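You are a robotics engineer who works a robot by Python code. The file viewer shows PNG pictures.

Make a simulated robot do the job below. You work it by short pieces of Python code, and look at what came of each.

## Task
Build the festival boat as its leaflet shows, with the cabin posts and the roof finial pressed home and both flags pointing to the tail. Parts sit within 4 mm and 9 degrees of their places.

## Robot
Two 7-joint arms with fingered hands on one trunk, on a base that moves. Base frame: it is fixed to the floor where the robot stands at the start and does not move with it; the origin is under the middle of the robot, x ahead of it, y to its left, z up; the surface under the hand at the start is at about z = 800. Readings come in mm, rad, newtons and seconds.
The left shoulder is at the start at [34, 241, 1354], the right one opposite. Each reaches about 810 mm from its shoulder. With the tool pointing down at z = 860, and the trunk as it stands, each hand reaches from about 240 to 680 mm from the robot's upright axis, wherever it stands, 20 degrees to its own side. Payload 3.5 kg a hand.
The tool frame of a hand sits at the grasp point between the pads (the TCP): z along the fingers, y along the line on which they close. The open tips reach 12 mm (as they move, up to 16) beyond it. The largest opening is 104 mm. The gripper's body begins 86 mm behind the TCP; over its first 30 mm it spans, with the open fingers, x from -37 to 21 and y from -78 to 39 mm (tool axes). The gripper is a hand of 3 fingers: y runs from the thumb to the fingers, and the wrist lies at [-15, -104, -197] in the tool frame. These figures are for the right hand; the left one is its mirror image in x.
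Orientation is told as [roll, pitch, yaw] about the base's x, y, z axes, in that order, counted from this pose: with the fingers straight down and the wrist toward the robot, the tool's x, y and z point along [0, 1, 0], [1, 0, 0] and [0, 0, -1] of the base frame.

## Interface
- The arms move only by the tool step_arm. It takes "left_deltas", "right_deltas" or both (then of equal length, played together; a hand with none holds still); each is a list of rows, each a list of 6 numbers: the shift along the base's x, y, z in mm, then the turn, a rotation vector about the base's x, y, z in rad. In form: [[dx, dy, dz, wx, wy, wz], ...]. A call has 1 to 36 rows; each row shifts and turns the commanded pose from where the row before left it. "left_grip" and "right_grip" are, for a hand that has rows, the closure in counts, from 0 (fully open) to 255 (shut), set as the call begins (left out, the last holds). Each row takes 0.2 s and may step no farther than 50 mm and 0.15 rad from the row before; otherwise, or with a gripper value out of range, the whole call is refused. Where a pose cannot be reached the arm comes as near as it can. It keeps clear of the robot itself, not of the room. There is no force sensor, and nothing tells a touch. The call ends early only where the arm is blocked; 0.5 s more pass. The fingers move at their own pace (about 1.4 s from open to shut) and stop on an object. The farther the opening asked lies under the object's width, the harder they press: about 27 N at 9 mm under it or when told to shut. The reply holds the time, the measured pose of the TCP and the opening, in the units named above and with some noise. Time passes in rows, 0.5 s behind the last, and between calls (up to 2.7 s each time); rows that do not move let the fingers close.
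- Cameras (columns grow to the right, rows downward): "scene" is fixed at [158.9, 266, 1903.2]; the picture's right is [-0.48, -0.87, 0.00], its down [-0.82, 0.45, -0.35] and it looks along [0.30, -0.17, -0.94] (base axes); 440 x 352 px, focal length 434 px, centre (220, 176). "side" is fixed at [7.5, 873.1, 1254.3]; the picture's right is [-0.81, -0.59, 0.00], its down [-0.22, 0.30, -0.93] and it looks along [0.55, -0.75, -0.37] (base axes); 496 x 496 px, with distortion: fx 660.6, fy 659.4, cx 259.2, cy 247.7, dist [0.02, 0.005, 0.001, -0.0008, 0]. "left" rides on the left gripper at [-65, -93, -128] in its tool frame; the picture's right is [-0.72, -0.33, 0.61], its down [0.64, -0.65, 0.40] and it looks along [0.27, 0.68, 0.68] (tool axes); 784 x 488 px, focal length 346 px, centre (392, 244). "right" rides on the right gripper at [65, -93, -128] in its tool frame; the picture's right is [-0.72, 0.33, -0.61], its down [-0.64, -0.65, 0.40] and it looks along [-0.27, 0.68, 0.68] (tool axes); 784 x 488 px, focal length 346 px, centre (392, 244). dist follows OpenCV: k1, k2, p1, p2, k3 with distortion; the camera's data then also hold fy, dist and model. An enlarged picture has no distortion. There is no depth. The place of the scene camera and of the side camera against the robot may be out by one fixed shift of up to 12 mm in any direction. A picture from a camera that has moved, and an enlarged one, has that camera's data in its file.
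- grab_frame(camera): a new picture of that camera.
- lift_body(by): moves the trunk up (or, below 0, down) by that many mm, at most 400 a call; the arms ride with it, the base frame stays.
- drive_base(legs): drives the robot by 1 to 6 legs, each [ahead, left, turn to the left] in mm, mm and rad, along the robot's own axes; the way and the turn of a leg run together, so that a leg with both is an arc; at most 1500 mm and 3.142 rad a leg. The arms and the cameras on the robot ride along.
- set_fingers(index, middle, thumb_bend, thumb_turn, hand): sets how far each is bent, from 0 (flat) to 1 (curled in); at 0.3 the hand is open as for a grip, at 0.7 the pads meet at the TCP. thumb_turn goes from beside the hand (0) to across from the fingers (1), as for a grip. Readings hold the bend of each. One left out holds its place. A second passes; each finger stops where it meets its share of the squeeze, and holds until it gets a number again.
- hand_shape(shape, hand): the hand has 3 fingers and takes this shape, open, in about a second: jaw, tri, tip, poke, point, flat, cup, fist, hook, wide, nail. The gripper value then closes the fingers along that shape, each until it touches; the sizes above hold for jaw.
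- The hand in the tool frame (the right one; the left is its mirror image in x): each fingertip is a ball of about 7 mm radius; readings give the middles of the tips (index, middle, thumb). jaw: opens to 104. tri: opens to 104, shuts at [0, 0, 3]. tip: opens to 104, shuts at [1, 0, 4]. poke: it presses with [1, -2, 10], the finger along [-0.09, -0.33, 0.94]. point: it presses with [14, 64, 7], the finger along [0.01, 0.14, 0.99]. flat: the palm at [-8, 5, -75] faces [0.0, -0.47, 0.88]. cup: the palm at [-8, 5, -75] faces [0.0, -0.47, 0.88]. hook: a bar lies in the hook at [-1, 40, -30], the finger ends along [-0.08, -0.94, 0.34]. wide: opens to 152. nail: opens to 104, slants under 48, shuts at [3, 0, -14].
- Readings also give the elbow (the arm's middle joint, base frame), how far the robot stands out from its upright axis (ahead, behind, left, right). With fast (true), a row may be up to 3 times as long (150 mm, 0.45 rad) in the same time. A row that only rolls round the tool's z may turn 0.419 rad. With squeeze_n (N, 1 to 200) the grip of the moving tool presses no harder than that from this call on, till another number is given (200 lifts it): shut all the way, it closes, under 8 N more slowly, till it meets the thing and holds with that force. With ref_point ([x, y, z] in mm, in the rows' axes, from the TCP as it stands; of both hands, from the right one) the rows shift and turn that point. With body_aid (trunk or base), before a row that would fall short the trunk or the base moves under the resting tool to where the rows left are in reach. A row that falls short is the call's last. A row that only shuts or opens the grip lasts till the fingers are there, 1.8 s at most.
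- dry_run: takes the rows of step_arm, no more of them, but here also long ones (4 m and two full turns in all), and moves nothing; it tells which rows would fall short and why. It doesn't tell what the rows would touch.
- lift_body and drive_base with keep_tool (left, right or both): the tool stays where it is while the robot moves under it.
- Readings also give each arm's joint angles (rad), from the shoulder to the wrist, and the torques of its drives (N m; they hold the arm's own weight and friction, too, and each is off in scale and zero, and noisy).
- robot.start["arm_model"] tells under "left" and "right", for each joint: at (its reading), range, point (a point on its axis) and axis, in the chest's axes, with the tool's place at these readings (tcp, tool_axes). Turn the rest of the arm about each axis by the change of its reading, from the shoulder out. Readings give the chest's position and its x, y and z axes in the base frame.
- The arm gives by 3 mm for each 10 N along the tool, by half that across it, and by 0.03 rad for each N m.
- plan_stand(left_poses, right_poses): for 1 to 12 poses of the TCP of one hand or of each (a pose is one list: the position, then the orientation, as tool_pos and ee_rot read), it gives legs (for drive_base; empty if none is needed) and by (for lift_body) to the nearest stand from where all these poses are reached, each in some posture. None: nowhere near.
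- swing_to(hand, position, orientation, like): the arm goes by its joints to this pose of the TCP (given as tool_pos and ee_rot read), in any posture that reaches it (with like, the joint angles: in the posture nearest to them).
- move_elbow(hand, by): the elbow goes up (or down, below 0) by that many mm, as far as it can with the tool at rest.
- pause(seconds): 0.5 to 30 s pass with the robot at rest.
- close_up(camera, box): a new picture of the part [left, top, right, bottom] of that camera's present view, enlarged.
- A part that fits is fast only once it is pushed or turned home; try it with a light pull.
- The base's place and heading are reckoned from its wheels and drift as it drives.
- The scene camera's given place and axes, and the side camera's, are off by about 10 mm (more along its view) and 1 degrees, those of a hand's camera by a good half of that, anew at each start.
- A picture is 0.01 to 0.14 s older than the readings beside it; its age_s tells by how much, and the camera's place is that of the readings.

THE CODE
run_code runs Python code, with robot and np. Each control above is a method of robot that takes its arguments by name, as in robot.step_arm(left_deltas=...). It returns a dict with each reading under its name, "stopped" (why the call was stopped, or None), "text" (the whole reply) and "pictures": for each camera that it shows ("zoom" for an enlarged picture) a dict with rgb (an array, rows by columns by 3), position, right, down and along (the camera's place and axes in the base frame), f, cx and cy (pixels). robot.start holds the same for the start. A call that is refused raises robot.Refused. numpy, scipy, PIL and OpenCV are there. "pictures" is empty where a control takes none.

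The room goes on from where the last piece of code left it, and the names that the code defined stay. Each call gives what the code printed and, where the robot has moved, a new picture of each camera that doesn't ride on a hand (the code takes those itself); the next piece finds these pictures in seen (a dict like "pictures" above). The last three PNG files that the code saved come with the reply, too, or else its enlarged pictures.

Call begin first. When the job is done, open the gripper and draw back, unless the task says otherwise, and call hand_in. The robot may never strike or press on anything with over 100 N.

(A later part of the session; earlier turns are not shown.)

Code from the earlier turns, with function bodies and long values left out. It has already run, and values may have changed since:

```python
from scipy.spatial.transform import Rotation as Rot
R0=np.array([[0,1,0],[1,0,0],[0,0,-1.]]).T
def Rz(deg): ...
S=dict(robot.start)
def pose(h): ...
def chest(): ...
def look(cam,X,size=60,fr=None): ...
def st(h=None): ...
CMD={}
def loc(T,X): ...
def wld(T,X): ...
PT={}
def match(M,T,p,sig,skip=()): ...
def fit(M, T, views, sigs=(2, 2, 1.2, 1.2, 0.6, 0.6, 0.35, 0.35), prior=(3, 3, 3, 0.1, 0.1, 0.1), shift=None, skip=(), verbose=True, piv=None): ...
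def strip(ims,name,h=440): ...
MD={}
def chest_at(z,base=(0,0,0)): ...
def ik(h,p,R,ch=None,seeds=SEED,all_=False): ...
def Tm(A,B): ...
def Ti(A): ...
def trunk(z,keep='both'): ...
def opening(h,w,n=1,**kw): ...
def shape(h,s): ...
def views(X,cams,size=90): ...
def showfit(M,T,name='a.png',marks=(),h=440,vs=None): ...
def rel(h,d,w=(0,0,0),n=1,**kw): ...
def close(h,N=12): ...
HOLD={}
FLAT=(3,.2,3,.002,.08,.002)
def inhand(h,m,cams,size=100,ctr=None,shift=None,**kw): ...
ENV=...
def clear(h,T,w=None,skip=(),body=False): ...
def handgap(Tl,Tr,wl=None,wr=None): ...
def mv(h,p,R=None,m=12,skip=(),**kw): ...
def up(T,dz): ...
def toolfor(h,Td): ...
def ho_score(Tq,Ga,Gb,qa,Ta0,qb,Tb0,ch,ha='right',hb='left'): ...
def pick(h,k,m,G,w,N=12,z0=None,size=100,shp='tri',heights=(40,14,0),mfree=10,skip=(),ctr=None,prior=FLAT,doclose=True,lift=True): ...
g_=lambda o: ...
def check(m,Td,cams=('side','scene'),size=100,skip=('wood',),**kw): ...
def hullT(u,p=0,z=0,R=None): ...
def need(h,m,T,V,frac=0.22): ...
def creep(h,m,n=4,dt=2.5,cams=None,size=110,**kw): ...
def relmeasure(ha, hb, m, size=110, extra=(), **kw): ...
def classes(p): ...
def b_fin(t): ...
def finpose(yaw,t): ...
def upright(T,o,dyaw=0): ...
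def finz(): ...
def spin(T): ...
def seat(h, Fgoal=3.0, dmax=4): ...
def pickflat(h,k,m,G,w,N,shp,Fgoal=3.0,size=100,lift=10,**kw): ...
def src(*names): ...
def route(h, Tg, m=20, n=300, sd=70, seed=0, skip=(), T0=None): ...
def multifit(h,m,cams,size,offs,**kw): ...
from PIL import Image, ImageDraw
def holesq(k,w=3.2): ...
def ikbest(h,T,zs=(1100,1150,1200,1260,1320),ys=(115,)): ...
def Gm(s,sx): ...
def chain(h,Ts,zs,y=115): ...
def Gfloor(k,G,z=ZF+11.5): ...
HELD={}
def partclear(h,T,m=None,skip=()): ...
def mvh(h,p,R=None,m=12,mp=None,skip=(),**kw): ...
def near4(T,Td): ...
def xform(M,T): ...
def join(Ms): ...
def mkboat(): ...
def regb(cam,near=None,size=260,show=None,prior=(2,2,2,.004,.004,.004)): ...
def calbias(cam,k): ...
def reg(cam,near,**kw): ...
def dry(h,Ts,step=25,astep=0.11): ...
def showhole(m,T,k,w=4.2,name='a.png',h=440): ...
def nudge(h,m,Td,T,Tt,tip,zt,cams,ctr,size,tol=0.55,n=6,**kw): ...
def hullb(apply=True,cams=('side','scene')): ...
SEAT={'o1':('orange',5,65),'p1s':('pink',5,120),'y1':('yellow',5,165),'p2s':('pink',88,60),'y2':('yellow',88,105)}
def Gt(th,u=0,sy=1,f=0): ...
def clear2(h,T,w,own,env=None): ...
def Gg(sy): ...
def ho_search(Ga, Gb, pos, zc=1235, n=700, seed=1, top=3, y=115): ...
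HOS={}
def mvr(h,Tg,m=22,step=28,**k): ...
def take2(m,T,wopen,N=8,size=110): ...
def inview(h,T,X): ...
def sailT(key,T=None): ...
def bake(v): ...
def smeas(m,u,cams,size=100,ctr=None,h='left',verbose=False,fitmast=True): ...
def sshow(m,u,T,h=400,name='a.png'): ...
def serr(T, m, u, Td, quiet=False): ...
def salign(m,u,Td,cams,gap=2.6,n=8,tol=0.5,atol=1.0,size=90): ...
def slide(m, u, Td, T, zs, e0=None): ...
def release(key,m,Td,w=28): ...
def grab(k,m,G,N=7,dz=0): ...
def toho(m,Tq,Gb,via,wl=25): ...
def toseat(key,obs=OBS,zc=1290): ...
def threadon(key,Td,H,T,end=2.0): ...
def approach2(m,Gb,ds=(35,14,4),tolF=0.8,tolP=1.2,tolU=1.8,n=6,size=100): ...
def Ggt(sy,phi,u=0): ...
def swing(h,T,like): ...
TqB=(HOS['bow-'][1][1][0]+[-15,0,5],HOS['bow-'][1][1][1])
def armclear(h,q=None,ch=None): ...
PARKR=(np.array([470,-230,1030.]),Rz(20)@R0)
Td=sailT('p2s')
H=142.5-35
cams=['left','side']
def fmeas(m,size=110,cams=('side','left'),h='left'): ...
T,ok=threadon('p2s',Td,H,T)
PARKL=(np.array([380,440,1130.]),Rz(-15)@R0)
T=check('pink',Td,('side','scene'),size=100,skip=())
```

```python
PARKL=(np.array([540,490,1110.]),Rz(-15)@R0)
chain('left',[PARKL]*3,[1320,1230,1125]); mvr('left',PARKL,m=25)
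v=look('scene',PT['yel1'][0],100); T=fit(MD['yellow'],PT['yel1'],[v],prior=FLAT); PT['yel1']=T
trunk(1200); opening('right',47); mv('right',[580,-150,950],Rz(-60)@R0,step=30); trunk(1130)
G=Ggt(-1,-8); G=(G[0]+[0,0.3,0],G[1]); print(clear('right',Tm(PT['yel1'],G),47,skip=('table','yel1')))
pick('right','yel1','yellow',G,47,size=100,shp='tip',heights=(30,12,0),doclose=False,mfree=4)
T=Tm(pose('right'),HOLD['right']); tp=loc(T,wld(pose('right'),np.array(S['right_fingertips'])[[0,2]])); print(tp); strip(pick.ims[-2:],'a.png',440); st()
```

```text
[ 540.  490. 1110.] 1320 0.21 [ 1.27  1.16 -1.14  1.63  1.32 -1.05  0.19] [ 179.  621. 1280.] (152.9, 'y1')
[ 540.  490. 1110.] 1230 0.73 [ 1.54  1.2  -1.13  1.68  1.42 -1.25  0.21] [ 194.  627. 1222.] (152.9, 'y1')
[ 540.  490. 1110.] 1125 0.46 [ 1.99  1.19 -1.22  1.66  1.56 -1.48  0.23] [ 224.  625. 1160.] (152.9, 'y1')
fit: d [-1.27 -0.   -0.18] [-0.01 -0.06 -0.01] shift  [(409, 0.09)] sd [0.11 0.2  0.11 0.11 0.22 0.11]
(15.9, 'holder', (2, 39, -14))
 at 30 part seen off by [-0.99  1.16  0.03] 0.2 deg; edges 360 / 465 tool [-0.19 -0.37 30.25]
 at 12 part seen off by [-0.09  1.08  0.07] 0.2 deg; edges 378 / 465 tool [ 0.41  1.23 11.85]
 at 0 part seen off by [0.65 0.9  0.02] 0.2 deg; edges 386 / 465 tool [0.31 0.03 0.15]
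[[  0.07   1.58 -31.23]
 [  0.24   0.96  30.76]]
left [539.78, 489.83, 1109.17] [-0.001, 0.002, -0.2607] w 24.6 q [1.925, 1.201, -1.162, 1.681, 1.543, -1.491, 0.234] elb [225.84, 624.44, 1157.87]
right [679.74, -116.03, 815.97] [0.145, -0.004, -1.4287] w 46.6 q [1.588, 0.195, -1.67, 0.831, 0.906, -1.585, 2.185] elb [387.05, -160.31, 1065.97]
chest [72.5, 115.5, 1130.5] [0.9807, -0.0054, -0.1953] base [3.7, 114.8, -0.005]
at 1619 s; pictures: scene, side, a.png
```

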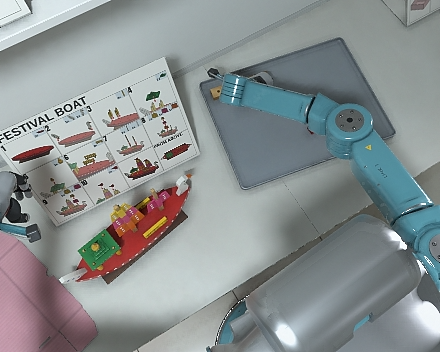

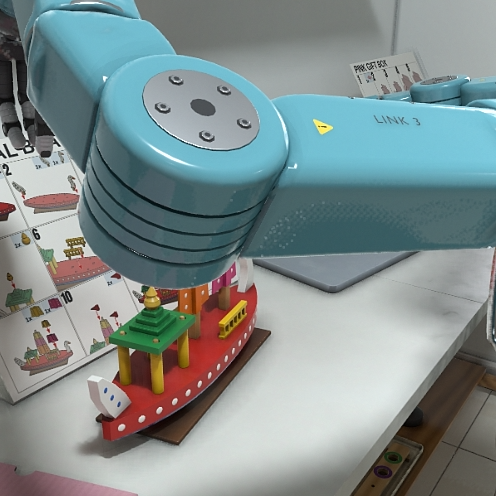

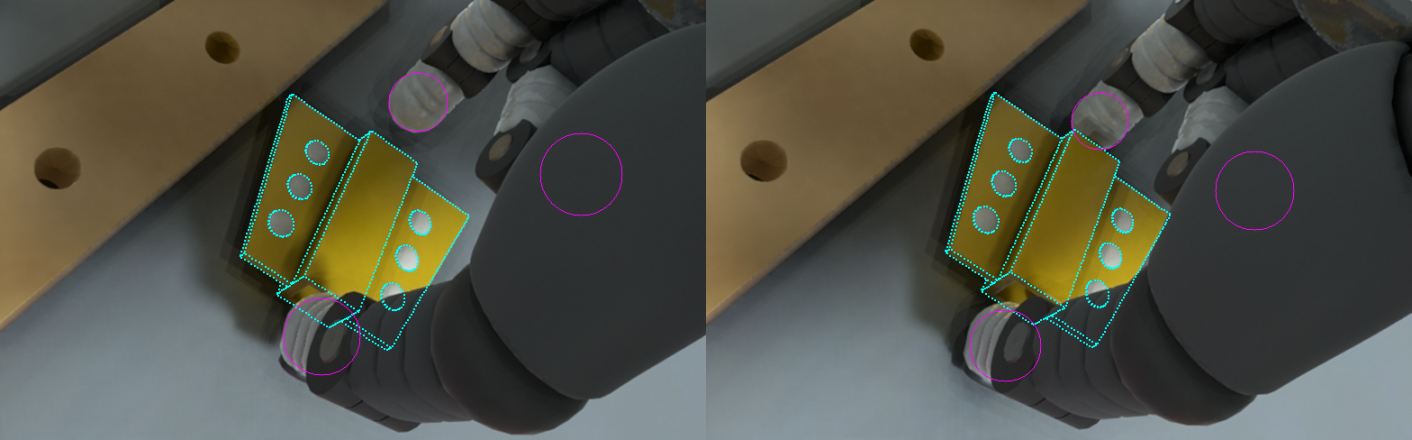

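```python
grab('yel1','yellow',G)
mvh('right',[600,-120,940],Rz(-55)@R0,step=25); trunk(1235)
mv('left',[470,450,1180],step=28); mv('left',[470,300,1180],Rz(-10)@R0,step=28)
Gb=Gt(51,0,-1)
toho('yellow',TqB,Gb,[]); print(armclear('left'))
T,ok=approach2('yellow',Gb,size=90); print(ok); showfit(MD['yellow'],T); print(handgap(pose('left'),pose('right')),armclear('left')); st()
```

```text
right closed 32.8 [[0.8, 23.5, 4.3], [-9.3, -2.6, -56.7], [0.2, -24.7, 3.2]]
1622.6 [ 1.32  2.95 -1.3 ] [ 2.37 -0.5   1.57] 32.6 px [394.8 242.9]
1623.6 [ 1.43  2.58 -1.56] [ 2.   -0.58  2.14] 32.6 px [392.6 245.1]
right err [-0.25 -0.04  3.92] [ 0.09 -0.22  0.12] deg
fit: d [ 1.85 -1.92 -1.52] [0.8  0.71 1.53] shift  [(297, 0.1)] sd [0.26 0.69 0.51 0.61 0.31 0.58]
[-0.3   4.51 -0.11]
gaps 5.9 5.2
(107, 'mastL1')
 taker off by [-45.58   0.04  38.39]
 taker off by [-26.88  -1.81  22.02]
 taker off by [-12.04   2.15   8.32]
 taker off by [-4.18 -0.28  3.84]
 taker off by [-0.33  1.05 -0.62]
True
(8.1, [-0.0, -19.0, 3.0], [-12.0, 9.0, -33.0]) (94, 'mastL1')
left [508.49, 82.02, 1079.57] [-0.097, 1.395, 1.5663] w 24.2 q [1.384, 0.546, -1.239, 1.703, 1.625, -1.073, 2.709] elb [326.38, 487.47, 1164.37]
right [507.79, 78.02, 1082.27] [0.274, 0.062, -0.5877] w 33.8 q [1.752, 0.344, -1.529, 1.868, 1.03, -1.705, 2.154] elb [351.06, -200.82, 1258.97]
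chest [40.4, 114.4, 1237.5] [0.9946, -0.0054, -0.1037] base [3.7, 114.8, -0.005]
at 1645 s; pictures: scene, side, a.png
```

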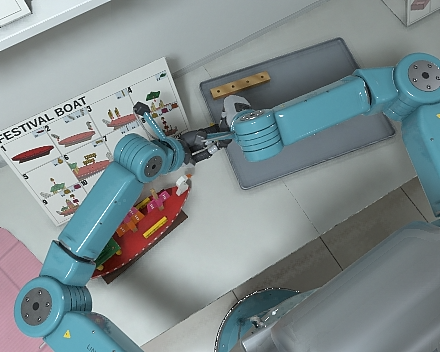

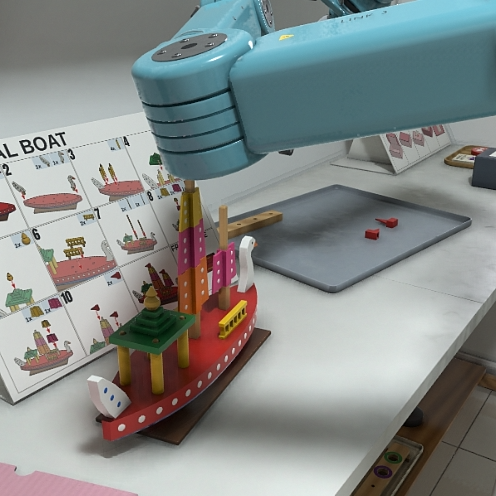

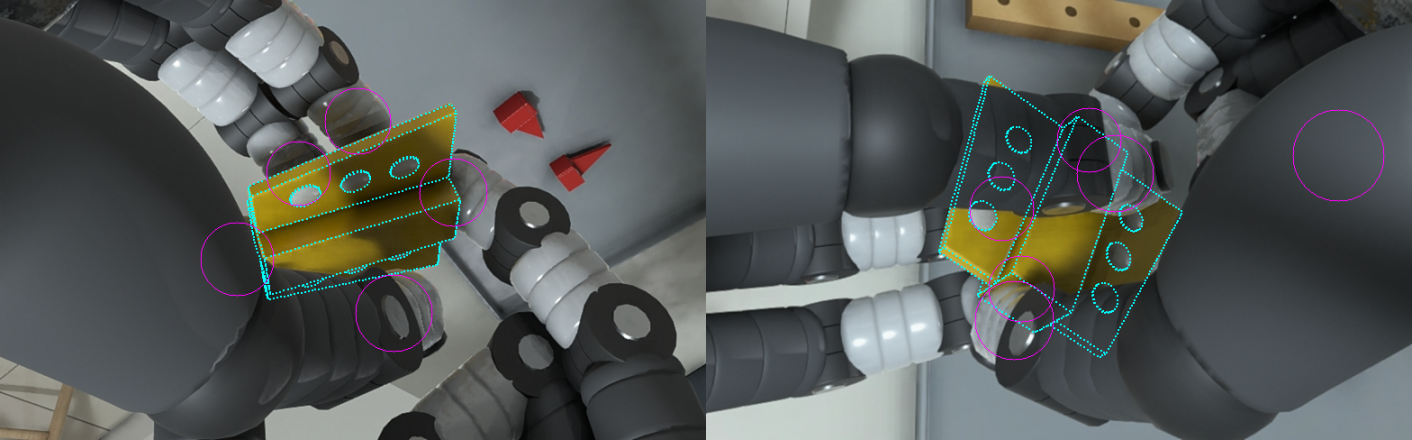

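```python
T=take2('yellow',T,46,size=100)
if abs(S['left_gripper_width']-9.3)<3:
    mvh('right',CMD['right'][0]+[-10,-100,10],step=28); mvr('right',PARKR,m=25); trunk(1320)
    T=inhand('left','yellow',['left'],100,verbose=False); need('left','yellow',T,fit.views)
    Td=sailT('y2'); H=142.5-85; Tl=toolfor('left',up(Td,H+60)); print(clear2('left',toolfor('left',Td),26,'mastS2'))
    mvh('left',Tl[0],Tl[1],step=22,astep=0.09); print(armclear('left'))
    Tl=toolfor('left',up(Td,H+16)); mvh('left',Tl[0],Tl[1],step=10,m=8)
    T,Tt,ok=salign('yellow',88,Td,cams); print(ok,S['left_joint angles']); sshow('yellow',88,T,h=420,name='b.png')
```

```text
left closed 9.5 [[-9.0, 11.5, 3.7], [8.7, 12.3, 3.9], [-0.3, -13.5, 2.7]]
fit: d [-0.59  0.79  0.6 ] [ 0.17 -1.2   0.54] shift [ 0.    0.   -0.53  0.37  0.    0.  ] [(227, 0.14), (256, 0.12), (0, 0)] sd [0.48 0.31 0.15 0.4  0.25 0.43]
(array([-2.35,  0.11,  1.25]), array([[ 0.64, -0.01,  0.76],
       [ 0.  , -1.  , -0.01],
       [ 0.76,  0.01, -0.64]])) 9.5 [[-9.0, 11.5, 3.7], [8.7, 12.3, 3.9], [-0.3, -13.5, 2.7]]
(11.1, 'p2s')
(206, 'mastL1')
   opening vs mast top [ 3.27  0.2  17.03] deg [ 0.81 -0.13  0.59] [167, 132] [188, 280]
   opening vs mast top [-1.7  -0.96  4.36] deg [-0.78  0.24 -1.01] [168, 132] [215, 317]
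   opening vs mast top [ 0.01 -0.41  3.2 ] deg [-0.67  0.1  -0.61] [167, 126] [220, 310]
True [1.607, -0.023, -2.14, 1.356, 1.002, -1.829, 1.365]
at 1666 s; pictures: scene, side, a.png, b.png
```

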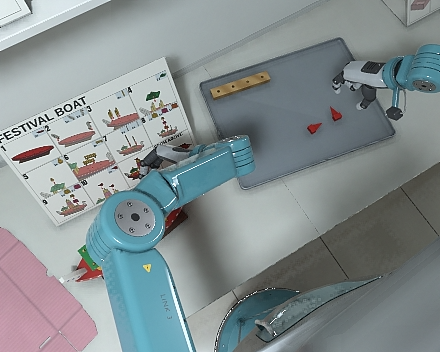

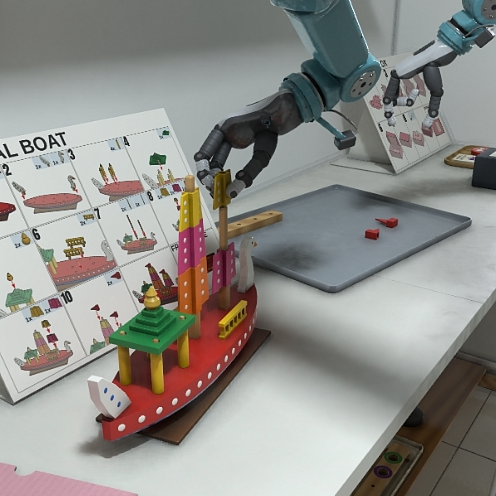

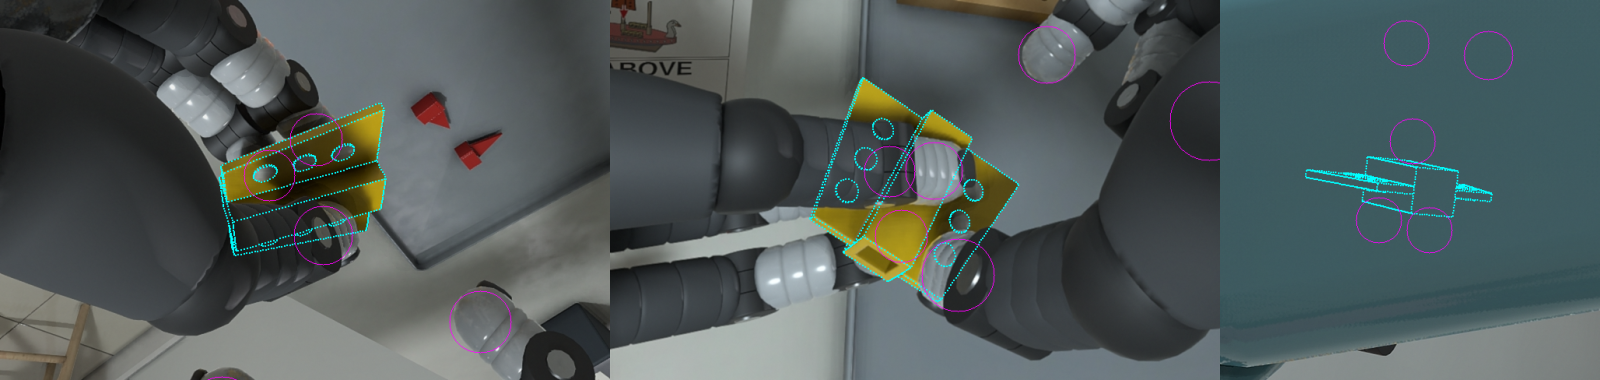

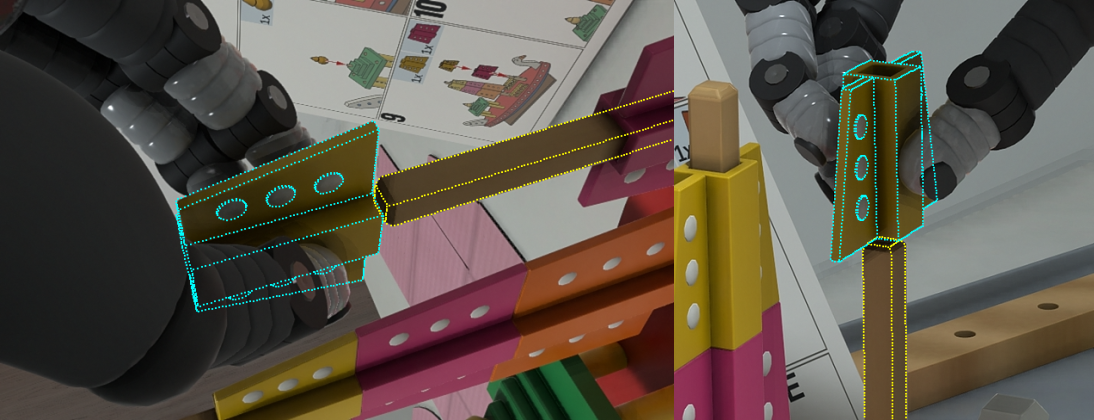

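```python
T,ok=threadon('y2',Td,H,T); print(ok)
if ok:
    release('y2','yellow',Td)
    mvr('left',(np.array([440,230,1150.]),R0),m=22); mv('left',[450,420,1170],Rz(-10)@R0); mvr('left',PARKL,m=25)
    hullb(); T=check('yellow',Td,('side','scene'),size=100,skip=())
showfit(MD['yellow'],T,h=400)
```

```text
opening vs mast top [ 0.01 -0.41  3.2 ] deg [-0.67  0.1  -0.61] [167, 126] [220, 310]
   part err (bow,port,up) [-0.6  -0.34 60.85] deg [-0.4  -0.22 -0.51]
   part err (bow,port,up) [ 1.18  0.6  53.52] deg [-0.41 -0.2  -0.47]
   part err (bow,port,up) [-0.39  0.74 46.28] deg [-0.43 -0.26 -0.49]
   part err (bow,port,up) [ 0.01 -0.3  24.75] deg [-0.39 -0.26 -0.41]
   part err (bow,port,up) [-0.52  1.69  9.21] deg [-0.42 -0.25 -0.34]
   part err (bow,port,up) [-0.12 -0.58  2.27] deg [-0.55 -0.9  -1.36]
True
   part err (bow,port,up) [0.04 0.1  0.  ] deg [ 0.   -0.   -0.04]
[1460, 1549]
   part err (bow,port,up) [ 0.41 -0.07 -0.02] deg [ 0.11 -0.14 -2.21]
at 1683 s; pictures: scene, side, a.png
```

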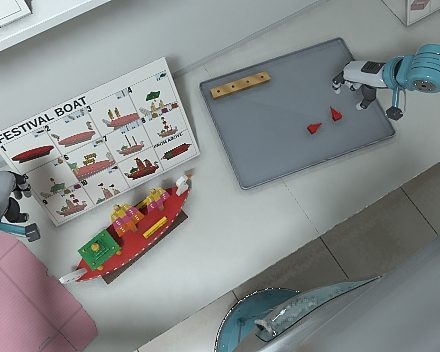

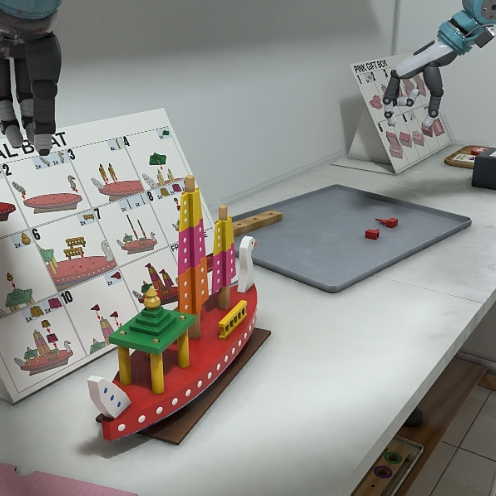

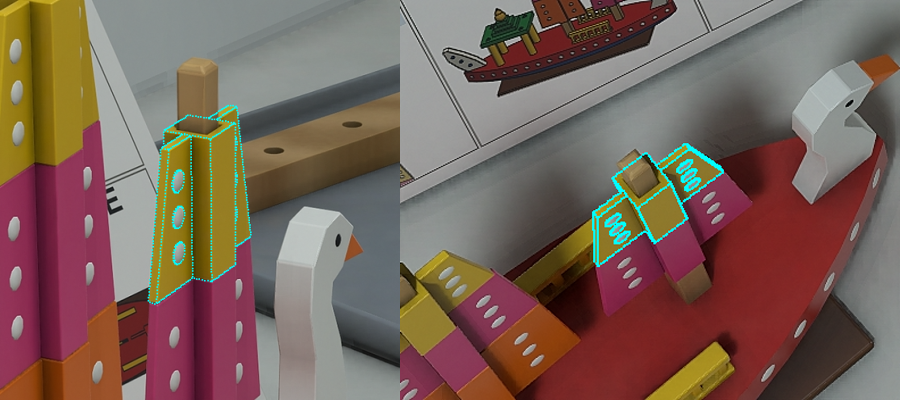

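```python
shape('left','tip'); opening('left',24); print(S['left_fingertips'])
SEAT['f1']=('flag',5,185); SEAT['f2']=('flag',88,125)
def Gf(gy,phi): G=Ggt(gy,phi,u=12.0); return G[0]-[0,1.2,0],G[1]
for gy in(1,-1):
  for phi in(-40,-20,0,20,40):
    row=[]
    for th in(-45,-55,-70,55,70,90):
        Gb=Gt(th,12,1,-1.5); row.append(min(handgap((Gb[0]-d*Gb[1][:,2],Gb[1]),Gf(gy,phi),w,17.5)[0] for d,w in((0,10),(0,22),(8,22),(16,22),(30,22))))
    print(gy,phi,row)
for k in('flagA','flagB'):
    v=look('scene',wld(PT[k],[-8,0,11]),70); T=fit(MD['flag'],PT[k],[v],prior=FLAT); PT[k]=T; print(T[0],T[1][:,0],T[1][:,2])
    for phi in(-40,-20,0,20,40):
        Tp=Tm(PT[k],Ggt(1,phi,u=12)); print(k,phi,Tp[1][:,2],clear('right',Tp,30,skip=(k,'table'))[:2],[o[2] and o[2][0] for o in ikbest('right',Tp,zs=(1160,1235))])
z=look('scene',(PT['flagA'][0]+PT['flagB'][0])/2,120); Image.fromarray(z['rgb']).resize((880,704)).save('a.png')
```

```text
[[0.3, 18.1, 3.7], [9.4, -3.9, -47.1], [0.0, -19.8, 3.5]]
1 -40 [-15.6, -11.7, -12.8, 4.4, 4.5, 4.6]
1 -20 [-7.8, -13.8, -11.2, 3.6, 4.5, 4.5]
1 0 [-7.2, -4.1, 3.2, -5.8, -5.0, -2.5]
1 20 [2.7, 4.3, 4.4, -13.6, -12.0, -8.2]
1 40 [4.3, 4.4, 4.5, -13.9, -13.5, -9.9]
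-1 -40 [-12.5, -9.1, -15.1, 4.7, 4.7, 4.6]
-1 -20 [-9.3, -9.8, -4.3, 4.7, 4.6, 4.5]
-1 0 [-3.0, 1.1, 0.2, 0.6, 4.6, 4.5]
-1 20 [4.0, 4.7, 4.6, -4.3, 0.4, 4.0]
-1 40 [4.5, 4.6, 4.7, -14.8, -7.0, -4.6]
fit: d [-0.77 -0.   -0.93] [-0.    0.65 -0.  ] shift  [(191, 0.1)] sd [0.15 0.2  0.11 0.11 0.32 0.11]
[ 503.34 -208.4   810.8 ] [-0.08  1.   -0.  ] [1.   0.08 0.  ]
flagA -40 [ 0.05 -0.64 -0.76] (35.6, 'rim2') [0.54, 0.69]
flagA -20 [ 0.03 -0.34 -0.94] (57.2, 'rim2') [0.51, 0.77]
flagA 0 [ 0. -0. -1.] (58.0, 'flagB') [0.58, 0.83]
flagA 20 [-0.03  0.34 -0.94] (44.9, 'flagB') [0.74, 1.02]
flagA 40 [-0.05  0.64 -0.77] (32.8, 'flagB') [0.99, 1.14]
fit: d [-1.3  0.  -2.7] [ 0.    0.74 -0.  ] shift  [(171, 0.1)] sd [0.13 0.2  0.15 0.11 0.37 0.11]
[ 512.75 -302.01  810.81] [-1.    0.02 -0.  ] [ 0.02  1.   -0.  ]
flagB -40 [ 0.64 -0.01 -0.77] (15.0, 'flagA') [0.93, 1.23]
flagB -20 [ 0.34 -0.01 -0.94] (15.0, 'flagA') [0.97, 1.02]
flagB 0 [ 0. -0. -1.] (14.9, 'flagA') [0.52, 0.2]
flagB 20 [-0.34  0.01 -0.94] (14.1, 'flagA') [None, None]
flagB 40 [-0.64  0.01 -0.77] (13.3, 'flagA') [None, None]
at 1686 s; pictures: scene, side, a.png
```

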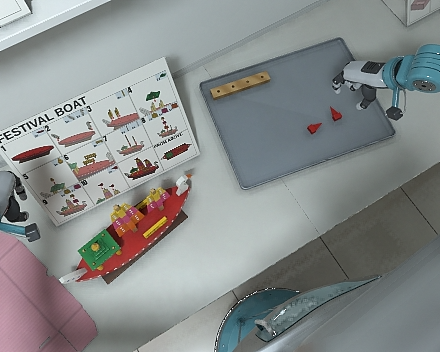

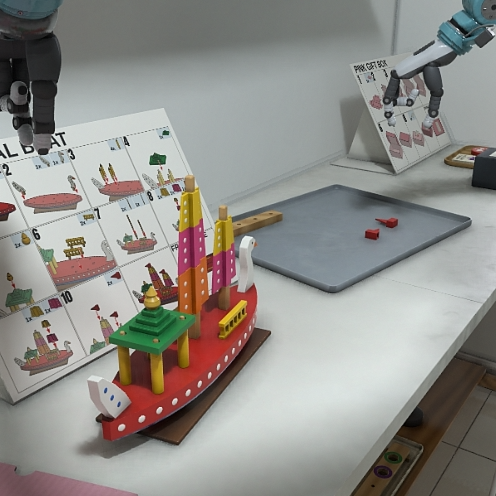

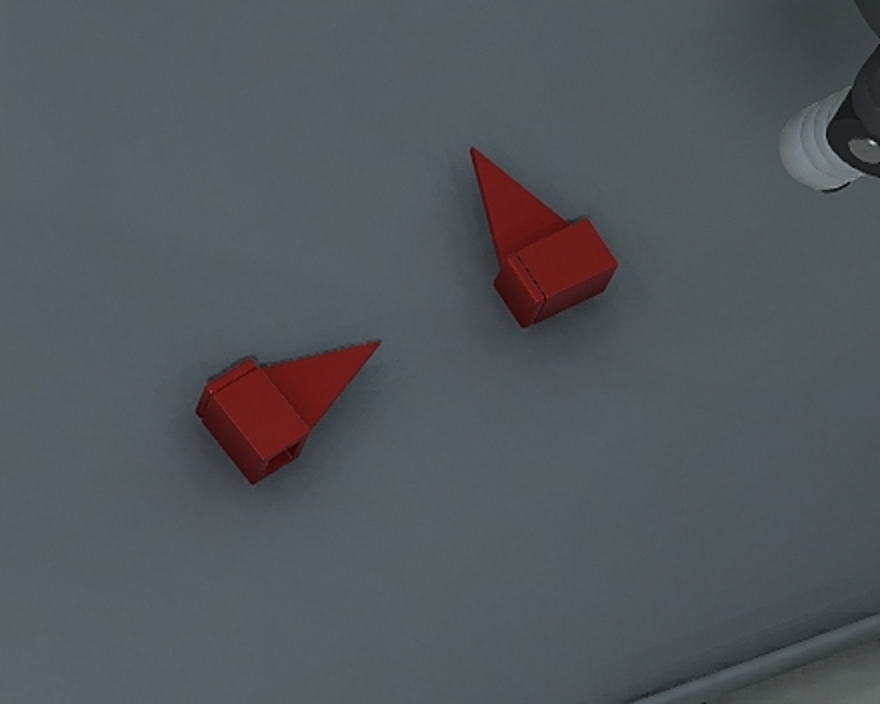

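```python
GbF=Gt(-50,12,1,-1.5); GbM=Gt(62,12,1,-1.5)
print('fore'); HOS['fF']=ho_search(Gf(1,30),GbF,[490,60,1060],top=3,n=900)
print('main'); HOS['fM']=ho_search(Gf(1,-30),GbM,[490,60,1060],top=3,n=900)
for key,G in(('f2',GbF),('f1',GbM)):
    m,u,z=SEAT[key]; T=Tm(hullT(u,0,z),G); print(key,clear2('left',T,24,'mastL1' if u==5 else 'mastS2'),[g_(ik('left',*up(T,d),chest_at(zc,(0,115,0)))) for zc in(1290,1320) for d in(0,40)])
```

```text
fore
   0.05 0.31 [ 528.   60. 1077.] U [ 0.81  0.56 -0.17] zA [-0.53  0.83  0.17] yA [ 0.81  0.56 -0.17] zB [-0.47 -0.64 -0.6 ] [ 0.9  0.3 -0.5  1.   2.1 -1.3  0.3] [ 1.2  0.2 -0.8  1.   2.  -1.2 -0.4]
   0.05 0.3 [ 524.  100. 1060.] U [ 0.83  0.54 -0.12] zA [-0.53  0.84  0.11] yA [ 0.83  0.54 -0.12] zB [-0.44 -0.65 -0.62] [ 0.9  0.3 -0.5  1.   2.1 -1.2  0.2] [ 1.1  0.3 -0.8  1.   2.  -1.2 -0.5]
   0.03 0.31 [ 501.   65. 1062.] U [ 0.73  0.57 -0.37] zA [-0.49  0.82  0.28] yA [ 0.73  0.57 -0.37] zB [-0.59 -0.67 -0.45] [ 0.8  0.4 -0.5  1.2  2.1 -1.2  0.6] [ 1.1  0.3 -0.8  1.1  2.  -1.2 -0.2]
main
   0.0 0.3 [ 508.   65. 1082.] U [-0.29  0.3   0.91] zA [-0.08  0.94 -0.34] yA [-0.29  0.3   0.91] zB [-0.55 -0.69 -0.47] [ 0.9  0.2 -0.3  1.   2.2 -1.6 -1.6] [ 1.1  0.2 -0.7  1.1  2.1 -1.2 -0.4]
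   -0.0 0.3 [ 517.   93. 1094.] U [-0.42  0.19  0.89] zA [ 0.04  0.98 -0.19] yA [-0.42  0.19  0.89] zB [-0.51 -0.55 -0.65] [ 0.9  0.1 -0.2  1.   2.2 -1.6 -1.8] [ 1.3  0.3 -0.8  1.   2.  -1.3 -0.4]
   -0.03 0.28 [ 510.  100. 1090.] U [-0.57  0.13  0.81] zA [ 0.08  0.99 -0.11] yA [-0.57  0.13  0.81] zB [-0.4  -0.5  -0.77] [ 1.3  0.5 -1.6  1.   0.3  1.5  0.5] [ 1.3  0.3 -0.9  1.2  2.  -1.2 -0.5]
f2 (9.7, 'y2') [(0.12, 208, 1053), (0.15, 346, 1300), (0.16, 209, 1084), (0.11, 209, 1089)]
f1 (9.7, 'y1') [(0.5, 73, 1023), (0.43, 87, 1034), (0.58, 64, 1048), (0.5, 76, 1056)]
at 1686 s; pictures: none, as the robot has not moved
```

```python
trunk(1235); opening('right',30)
G=Ggt(1,30,u=11.4); G=(G[0]+[0,0.2,0],G[1]); Tp=Tm(PT['flagA'],G); print(Tp,clear('right',Tp,30,skip=('flagA',)))
pick('right','flagA','flag',G,30,size=80,shp='tip',heights=(30,12,0),doclose=False,mfree=4)
T=Tm(pose('right'),HOLD['right']); tp=loc(T,wld(pose('right'),np.array(S['right_fingertips'])[[0,2]])); print(tp); strip(pick.ims[-2:],'a.png',440); st()
```

```text
(array([ 514.84, -209.25,  815.35]), array([[-0.07,  1.  , -0.04],
       [ 0.86,  0.08,  0.5 ],
       [ 0.5 ,  0.  , -0.87]])) (1.3, 'table', (0, 22, 4))
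 at 30 part seen off by [-0.59  1.19 -0.  ] 0.6 deg; edges 38 / 184 tool [ 0.02 -0.23 31.02]
 at 12 part seen off by [-1.28  1.48 -0.01] 0.2 deg; edges 59 / 184 tool [-0.58  0.87 11.52]
 at 0 part seen off by [-1.56  0.41 -0.01] 0.4 deg; edges 93 / 184 tool [-0.98  0.07  0.62]
[[  0.28   2.13  34.02]
 [ -1.37   2.9  -10.86]]
left [539.88, 489.63, 1110.47] [0.001, -0.001, -0.2597] w 23.2 q [1.784, 1.236, -1.471, 1.696, 1.489, -1.136, 0.234] elb [187.94, 628.73, 1251.27]
right [513.86, -209.18, 815.97] [0.524, 0.001, 0.0833] w 30.2 q [0.97, 1.073, -1.433, 1.361, 2.112, -0.353, -0.23] elb [187.61, -379.57, 1126.37]
chest [39.1, 115.1, 1237.9] [0.9946, -0.0055, -0.1035] base [3.7, 114.8, -0.005]
at 1698 s; pictures: scene, side, a.png
```

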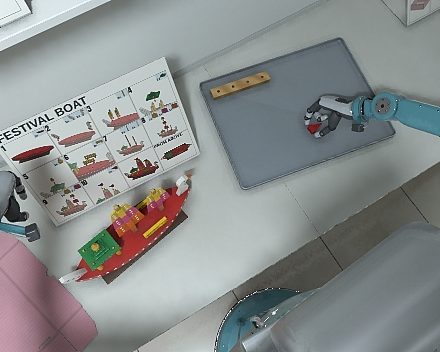

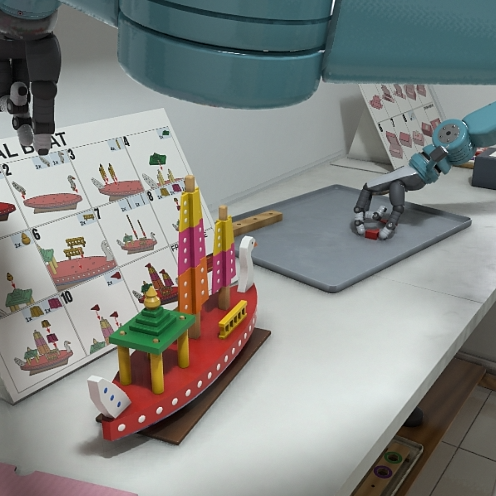

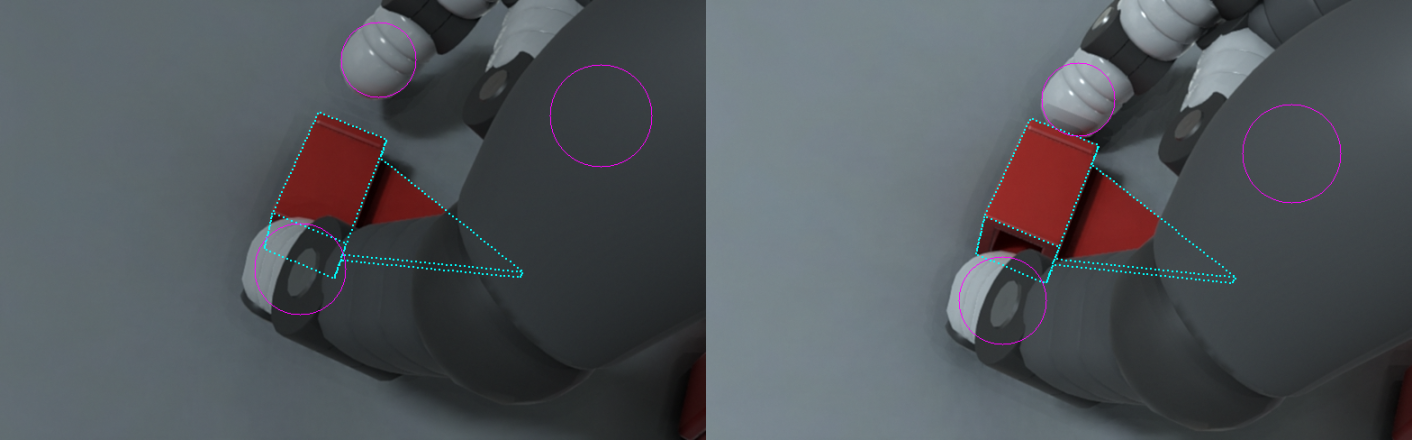

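```python
rel('right',T[1]@[0.5,-1.5,0]); HOLD['right']=Tm(Ti(pose('right')),T)
close('right',6); rel('right',[0,0,14],n=5); ENV.pop('flagA',None); HELD['right']='flag'; need.w['flag']=-9; creep.R=G[1]
T=creep('right','flag',n=3,dt=1.5,cams=['right','side','scene'],size=70,prior=(3,3,3,.2,.2,.2)); showfit(MD['flag'],T,h=380); print(loc(T,wld(pose('right'),np.array(S['right_fingertips'])[[0,2]])))
```

```text
right closed 14.1 [[-0.4, 15.0, 4.0], [-8.7, -4.4, -52.5], [1.2, -18.3, 3.1]]
1700.9 [-2.5   4.49 12.62] [-4.18 -1.63  0.73] 17.3 px [348.9 276.9]
1702.4 [-2.48  4.24 12.89] [-4.06 -1.71  0.63] 17.3 px [347.  274.1]
1703.9 [-2.96  4.19 12.38] [-5.48 -0.15  0.29] 16.1 px [341.4 267.4]
[[-0.62  2.85 28.69]
 [-0.21  0.25 -5.22]]
at 1704 s; pictures: scene, side, a.png
```

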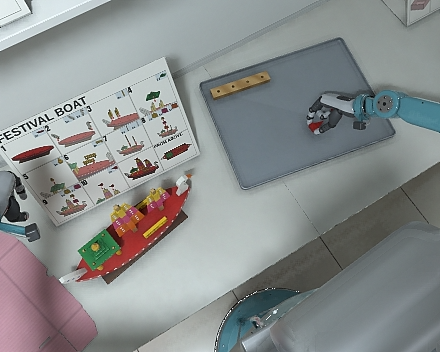

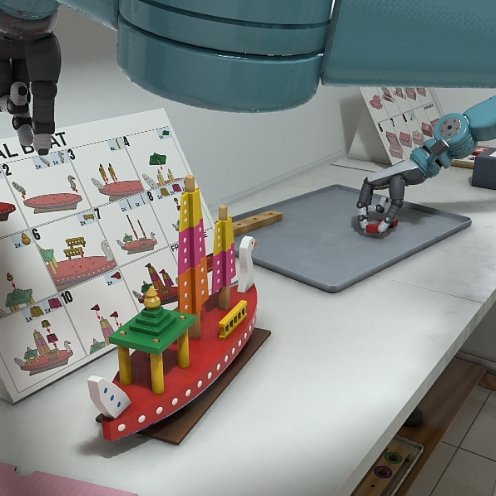

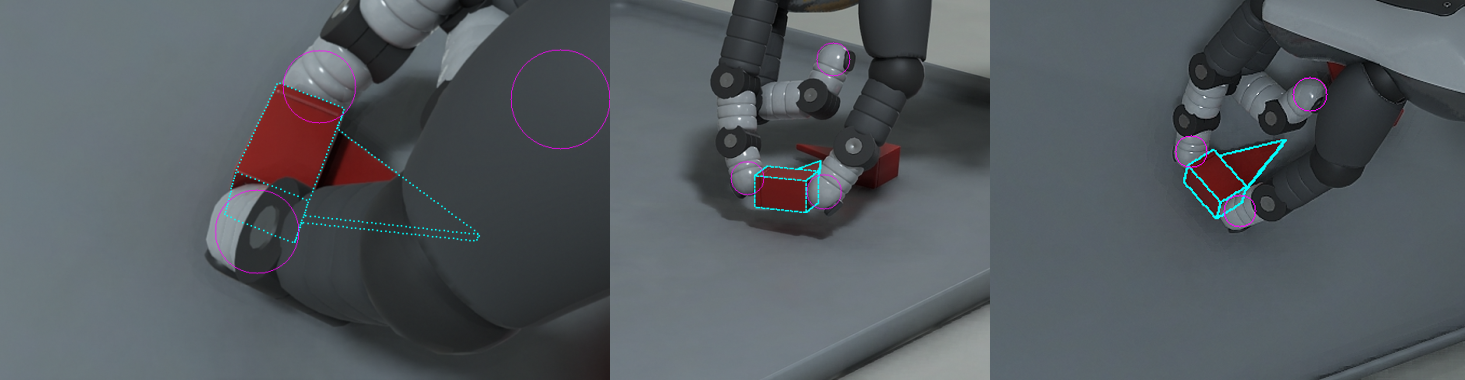

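```python
T=creep('right','flag',n=4,dt=3,cams=['right','side','scene'],size=70,prior=(3,3,3,.2,.2,.2)); showfit(MD['flag'],T,h=380); print(loc(T,wld(pose('right'),np.array(S['right_fingertips'])[[0,2]])))
```

```text
1703.9 [-2.96  4.21 12.35] [-5.54 -0.13  0.29] 16.1 px [346.5 270.9]
1706.9 [-2.96  4.21 12.35] [-5.55 -0.12  0.31] 16.1 px [346.5 270.9]
1709.9 [-2.75  4.35 12.15] [-5.06 -1.22  0.64] 16.1 px [349.8 272.2]
1712.9 [-2.74  4.34 12.15] [-4.99 -1.27  0.6 ] 16.1 px [346.3 272.2]
[[-0.7   2.87 28.49]
 [ 0.38  0.57 -5.42]]
at 1713 s; pictures: scene, side, a.png
```

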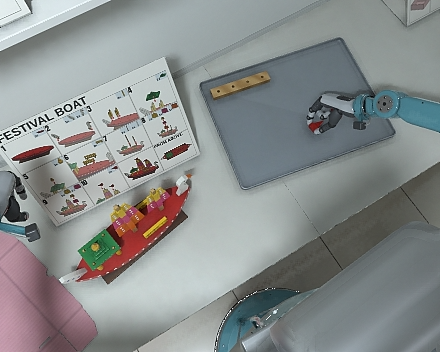

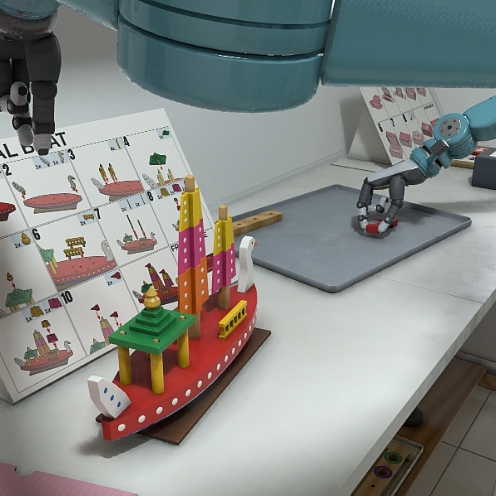

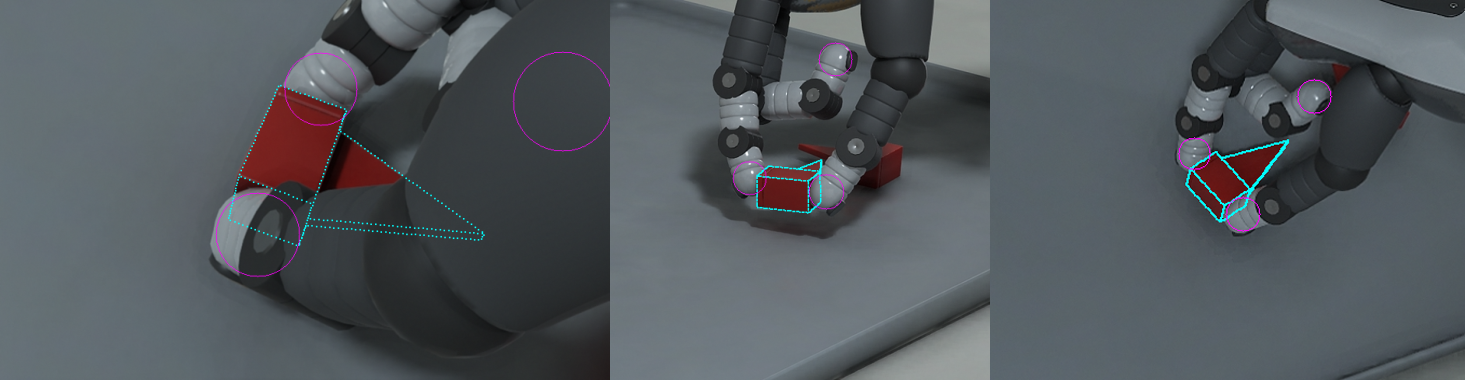

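```python
rel('right',[0,0,30],n=3); mvh('right',[510,-170,960],step=25)
TqF=(np.array([510,70,1080.]),HOS['fF'][0][1][1]); Ga=Ti(HOLD['right']); print(ho_score(TqF,Ga,GbF,np.array(S['right_joint angles']),pose('right'),np.array(S['left_joint angles']),pose('left'),chest())[:3])
mv('left',[470,450,1180],step=28); mv('left',[480,290,1180],Rz(-30)@R0,step=28)
toho('flag',TqF,GbF,[],wl=22); print(armclear('left'))
T=relmeasure('right','left','flag',70); showfit(MD['flag'],T); print(Tm(Ti(T),pose('left'))[0]-GbF[0]); st()
```

```text
(0.67, (0.67, array([ 0.76,  0.38, -0.5 ,  1.29,  2.11, -1.08,  0.41]), array([ 251.52, -225.53, 1021.53])), (0.71, array([ 1.15,  0.31, -0.86,  1.18,  2.01, -1.11, -0.29]), array([ 326.19,  424.16, 1102.43])))
fit: d [ 0.18 -0.54  0.4 ] [ 1.85 -0.91 -0.39] shift  [(67, 0.02)] sd [0.25 1.84 1.49 2.08 0.94 1.58]
[-2.9   5.01 11.52]
gaps 6.2 2.6
(58, 'mastL1')
fit: d [ 0.27  0.51 -1.66] [-1.09 -0.01  0.3 ] shift [ 0.   -0.    0.61 -0.68] [(139, 0.05), (69, 0.05)] sd [0.73 0.35 0.32 0.8  0.41 0.42]
[44.12 -1.77 39.74]
left [549.68, 115.93, 1110.97] [-0.916, -0.347, -0.8707] w 22.1 q [1.34, 0.398, -1.066, 1.045, 2.318, -1.108, -0.389] elb [340.29, 444.97, 1148.77]
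right [522.79, 69.92, 1075.97] [1.739, 0.161, 0.5083] w 16.1 q [0.913, 0.552, -0.878, 1.295, 2.513, -0.913, 0.218] elb [264.98, -268.45, 1058.97]
chest [41.5, 115.1, 1234.7] [0.9943, -0.0054, -0.1062] base [3.7, 114.8, -0.005]
at 1726 s; pictures: scene, side, a.png
```

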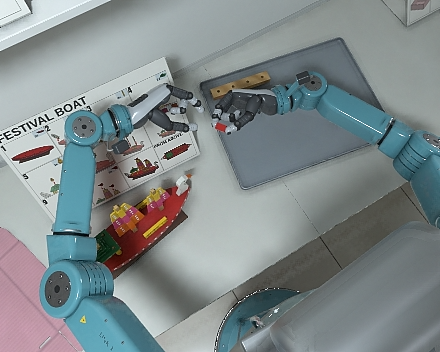

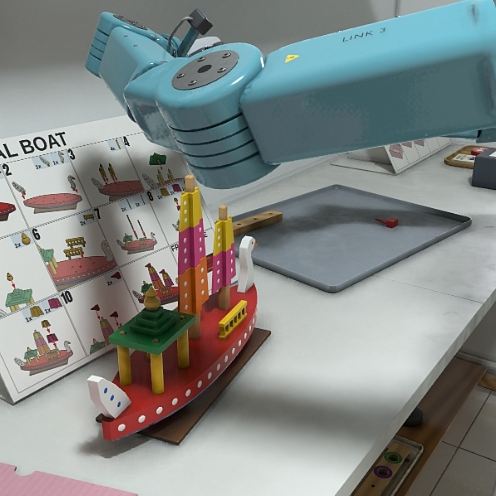

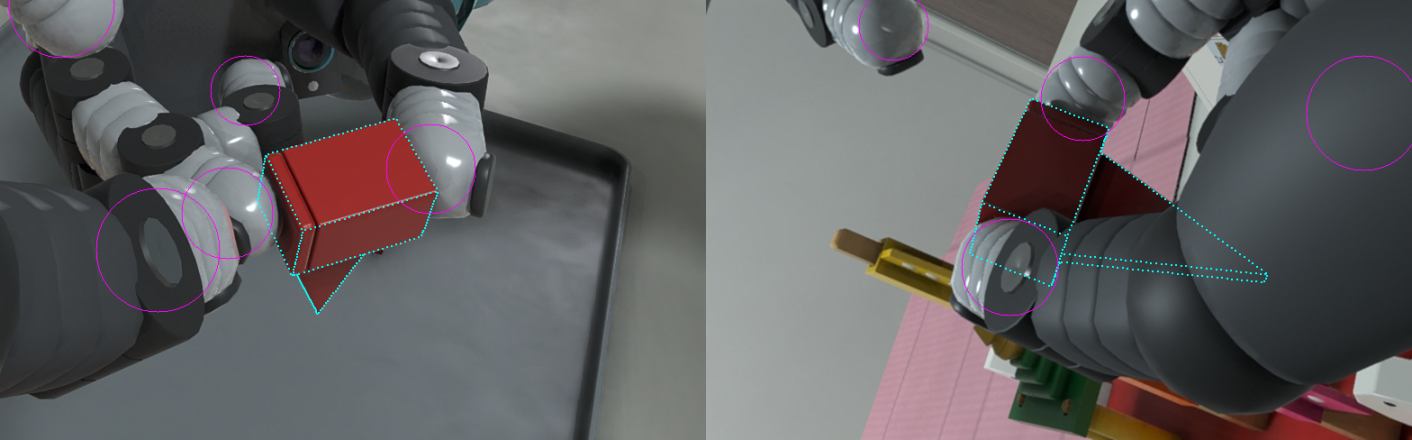

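```python
mv('left',CMD['left'][0]+[0,0,30],step=10); mvh('right',CMD['right'][0]+[0,0,30],step=10); print(armclear('left'))
def approach2(m,Gb,ds=(35,14,4),tolF=0.8,tolP=1.2,tolU=1.8,n=6,size=100,extra=()):
    for i in range(len(ds)+n+1):
        T=relmeasure('right','left',m,verbose=False,size=size,extra=extra); G=Tm(Ti(T),pose('left')); e=G[0]-Gb[0]; print(' taker off by',e.round(2),[len(match(MD[m],T,v,0.35)[0]) for v in fit.views],armclear('left')[0])
        if i>len(ds)-1 and abs(e[0])<tolF and abs(e[1])<tolP and abs(e[2])<tolU: return T,True
        if i==len(ds)+n or armclear('left')[0]<25: break
        d=ds[i] if i<len(ds) else 0; Tb=Tm(T,Gb); p,R=pose('left'); dd=(Tb[0]-d*Tb[1][:,2]-p)*(1 if i<=len(ds) else 0.6)
        rel('left',dd,Rot.from_matrix(Tb[1]@R.T).as_rotvec() if i==0 else(0,0,0),n=max(1,int(np.linalg.norm(dd)/4)))
    return T,False
T,ok=approach2('flag',GbF,ds=(35,18,8,3),tolF=1.0,tolU=1.3,size=70,extra=('scene',)); print(ok); showfit(MD['flag'],T,h=380); print(handgap(pose('left'),pose('right')))
```

```text
(79, 'mastL1')
 taker off by [43.11  0.64 39.96] [136, 71, 71] 79
 taker off by [27.53 -1.49 23.15] [102, 72, 73] 68
 taker off by [14.11  0.17 10.01] [79, 68, 74] 60
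 taker off by [6.48 0.05 6.39] [85, 52, 92] 53
 taker off by [ 2.2  -0.85  2.21] [91, 43, 92] 51
 taker off by [-0.13 -0.33  0.79] [106, 42, 90] 49
True
(7.3, [0.0, 18.0, 4.0], [0.0, -15.0, 3.0])
at 1733 s; pictures: scene, side, a.png
```

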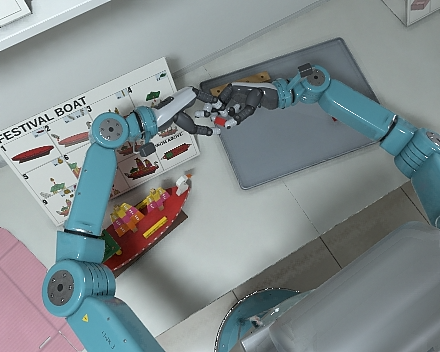

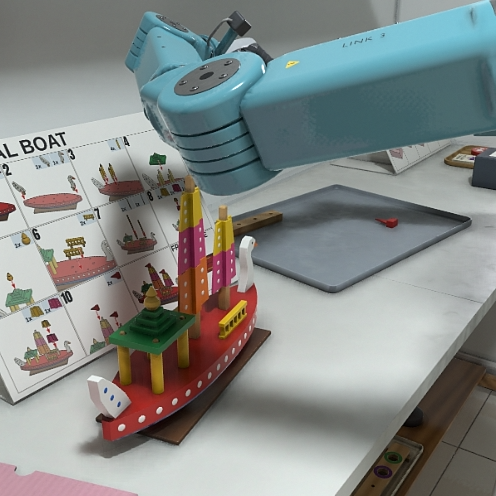

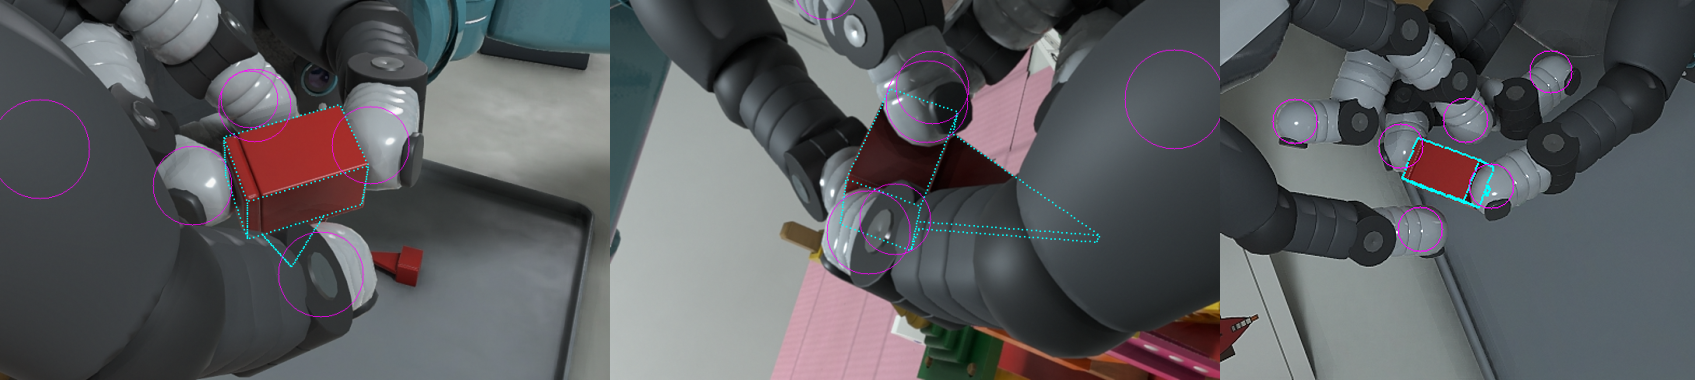

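```python
def take3(m,T,wopen,N=7,size=70):
    close('left',N); HOLD['left']=Tm(Ti(pose('left')),T)
    if S['left_gripper_width']<3: raise RuntimeError('left width')
    opening('right',wopen,2); HELD.pop('right',None); HELD['left']=m
    z=pose('right')[1][:,2]; rel('right',-14*z,n=3); rel('right',-25*z,n=3)
print([handgap(pose('left'),(pose('right')[0]-d*pose('right')[1][:,2],pose('right')[1]),10,32)[0] for d in(0,10,20,30,40)])
take3('flag',T,32); creep.R=GbF[1]
T=creep('left','flag',n=3,dt=1.5,cams=['left','right','scene'],size=70,prior=(3,3,3,.2,.2,.2)); showfit(MD['flag'],T,h=380); print(loc(T,wld(pose('left'),np.array(S['left_fingertips'])[[0,2]])))
```

```text
[5.8, 8.2, 10.4, 15.6, 22.6]
left closed 9.6 [[-0.4, 11.6, 4.1], [9.7, -3.5, -56.7], [0.2, -12.9, 3.9]]
1738.9 [ 0.95  0.4  14.98] [-0.01 -1.2  -3.43] 9.9 px [443.6 209. ]
1740.4 [ 0.92  0.45 14.96] [ 0.09 -1.37 -3.24] 9.9 px [442.  202.9]
1741.9 [ 0.97  0.39 14.98] [ 0.   -1.23 -3.56] 9.9 px [442.  202.5]
[[ -1.12  12.14  11.99]
 [ -1.12 -13.01  12.01]]
at 1742 s; pictures: scene, side, a.png
```

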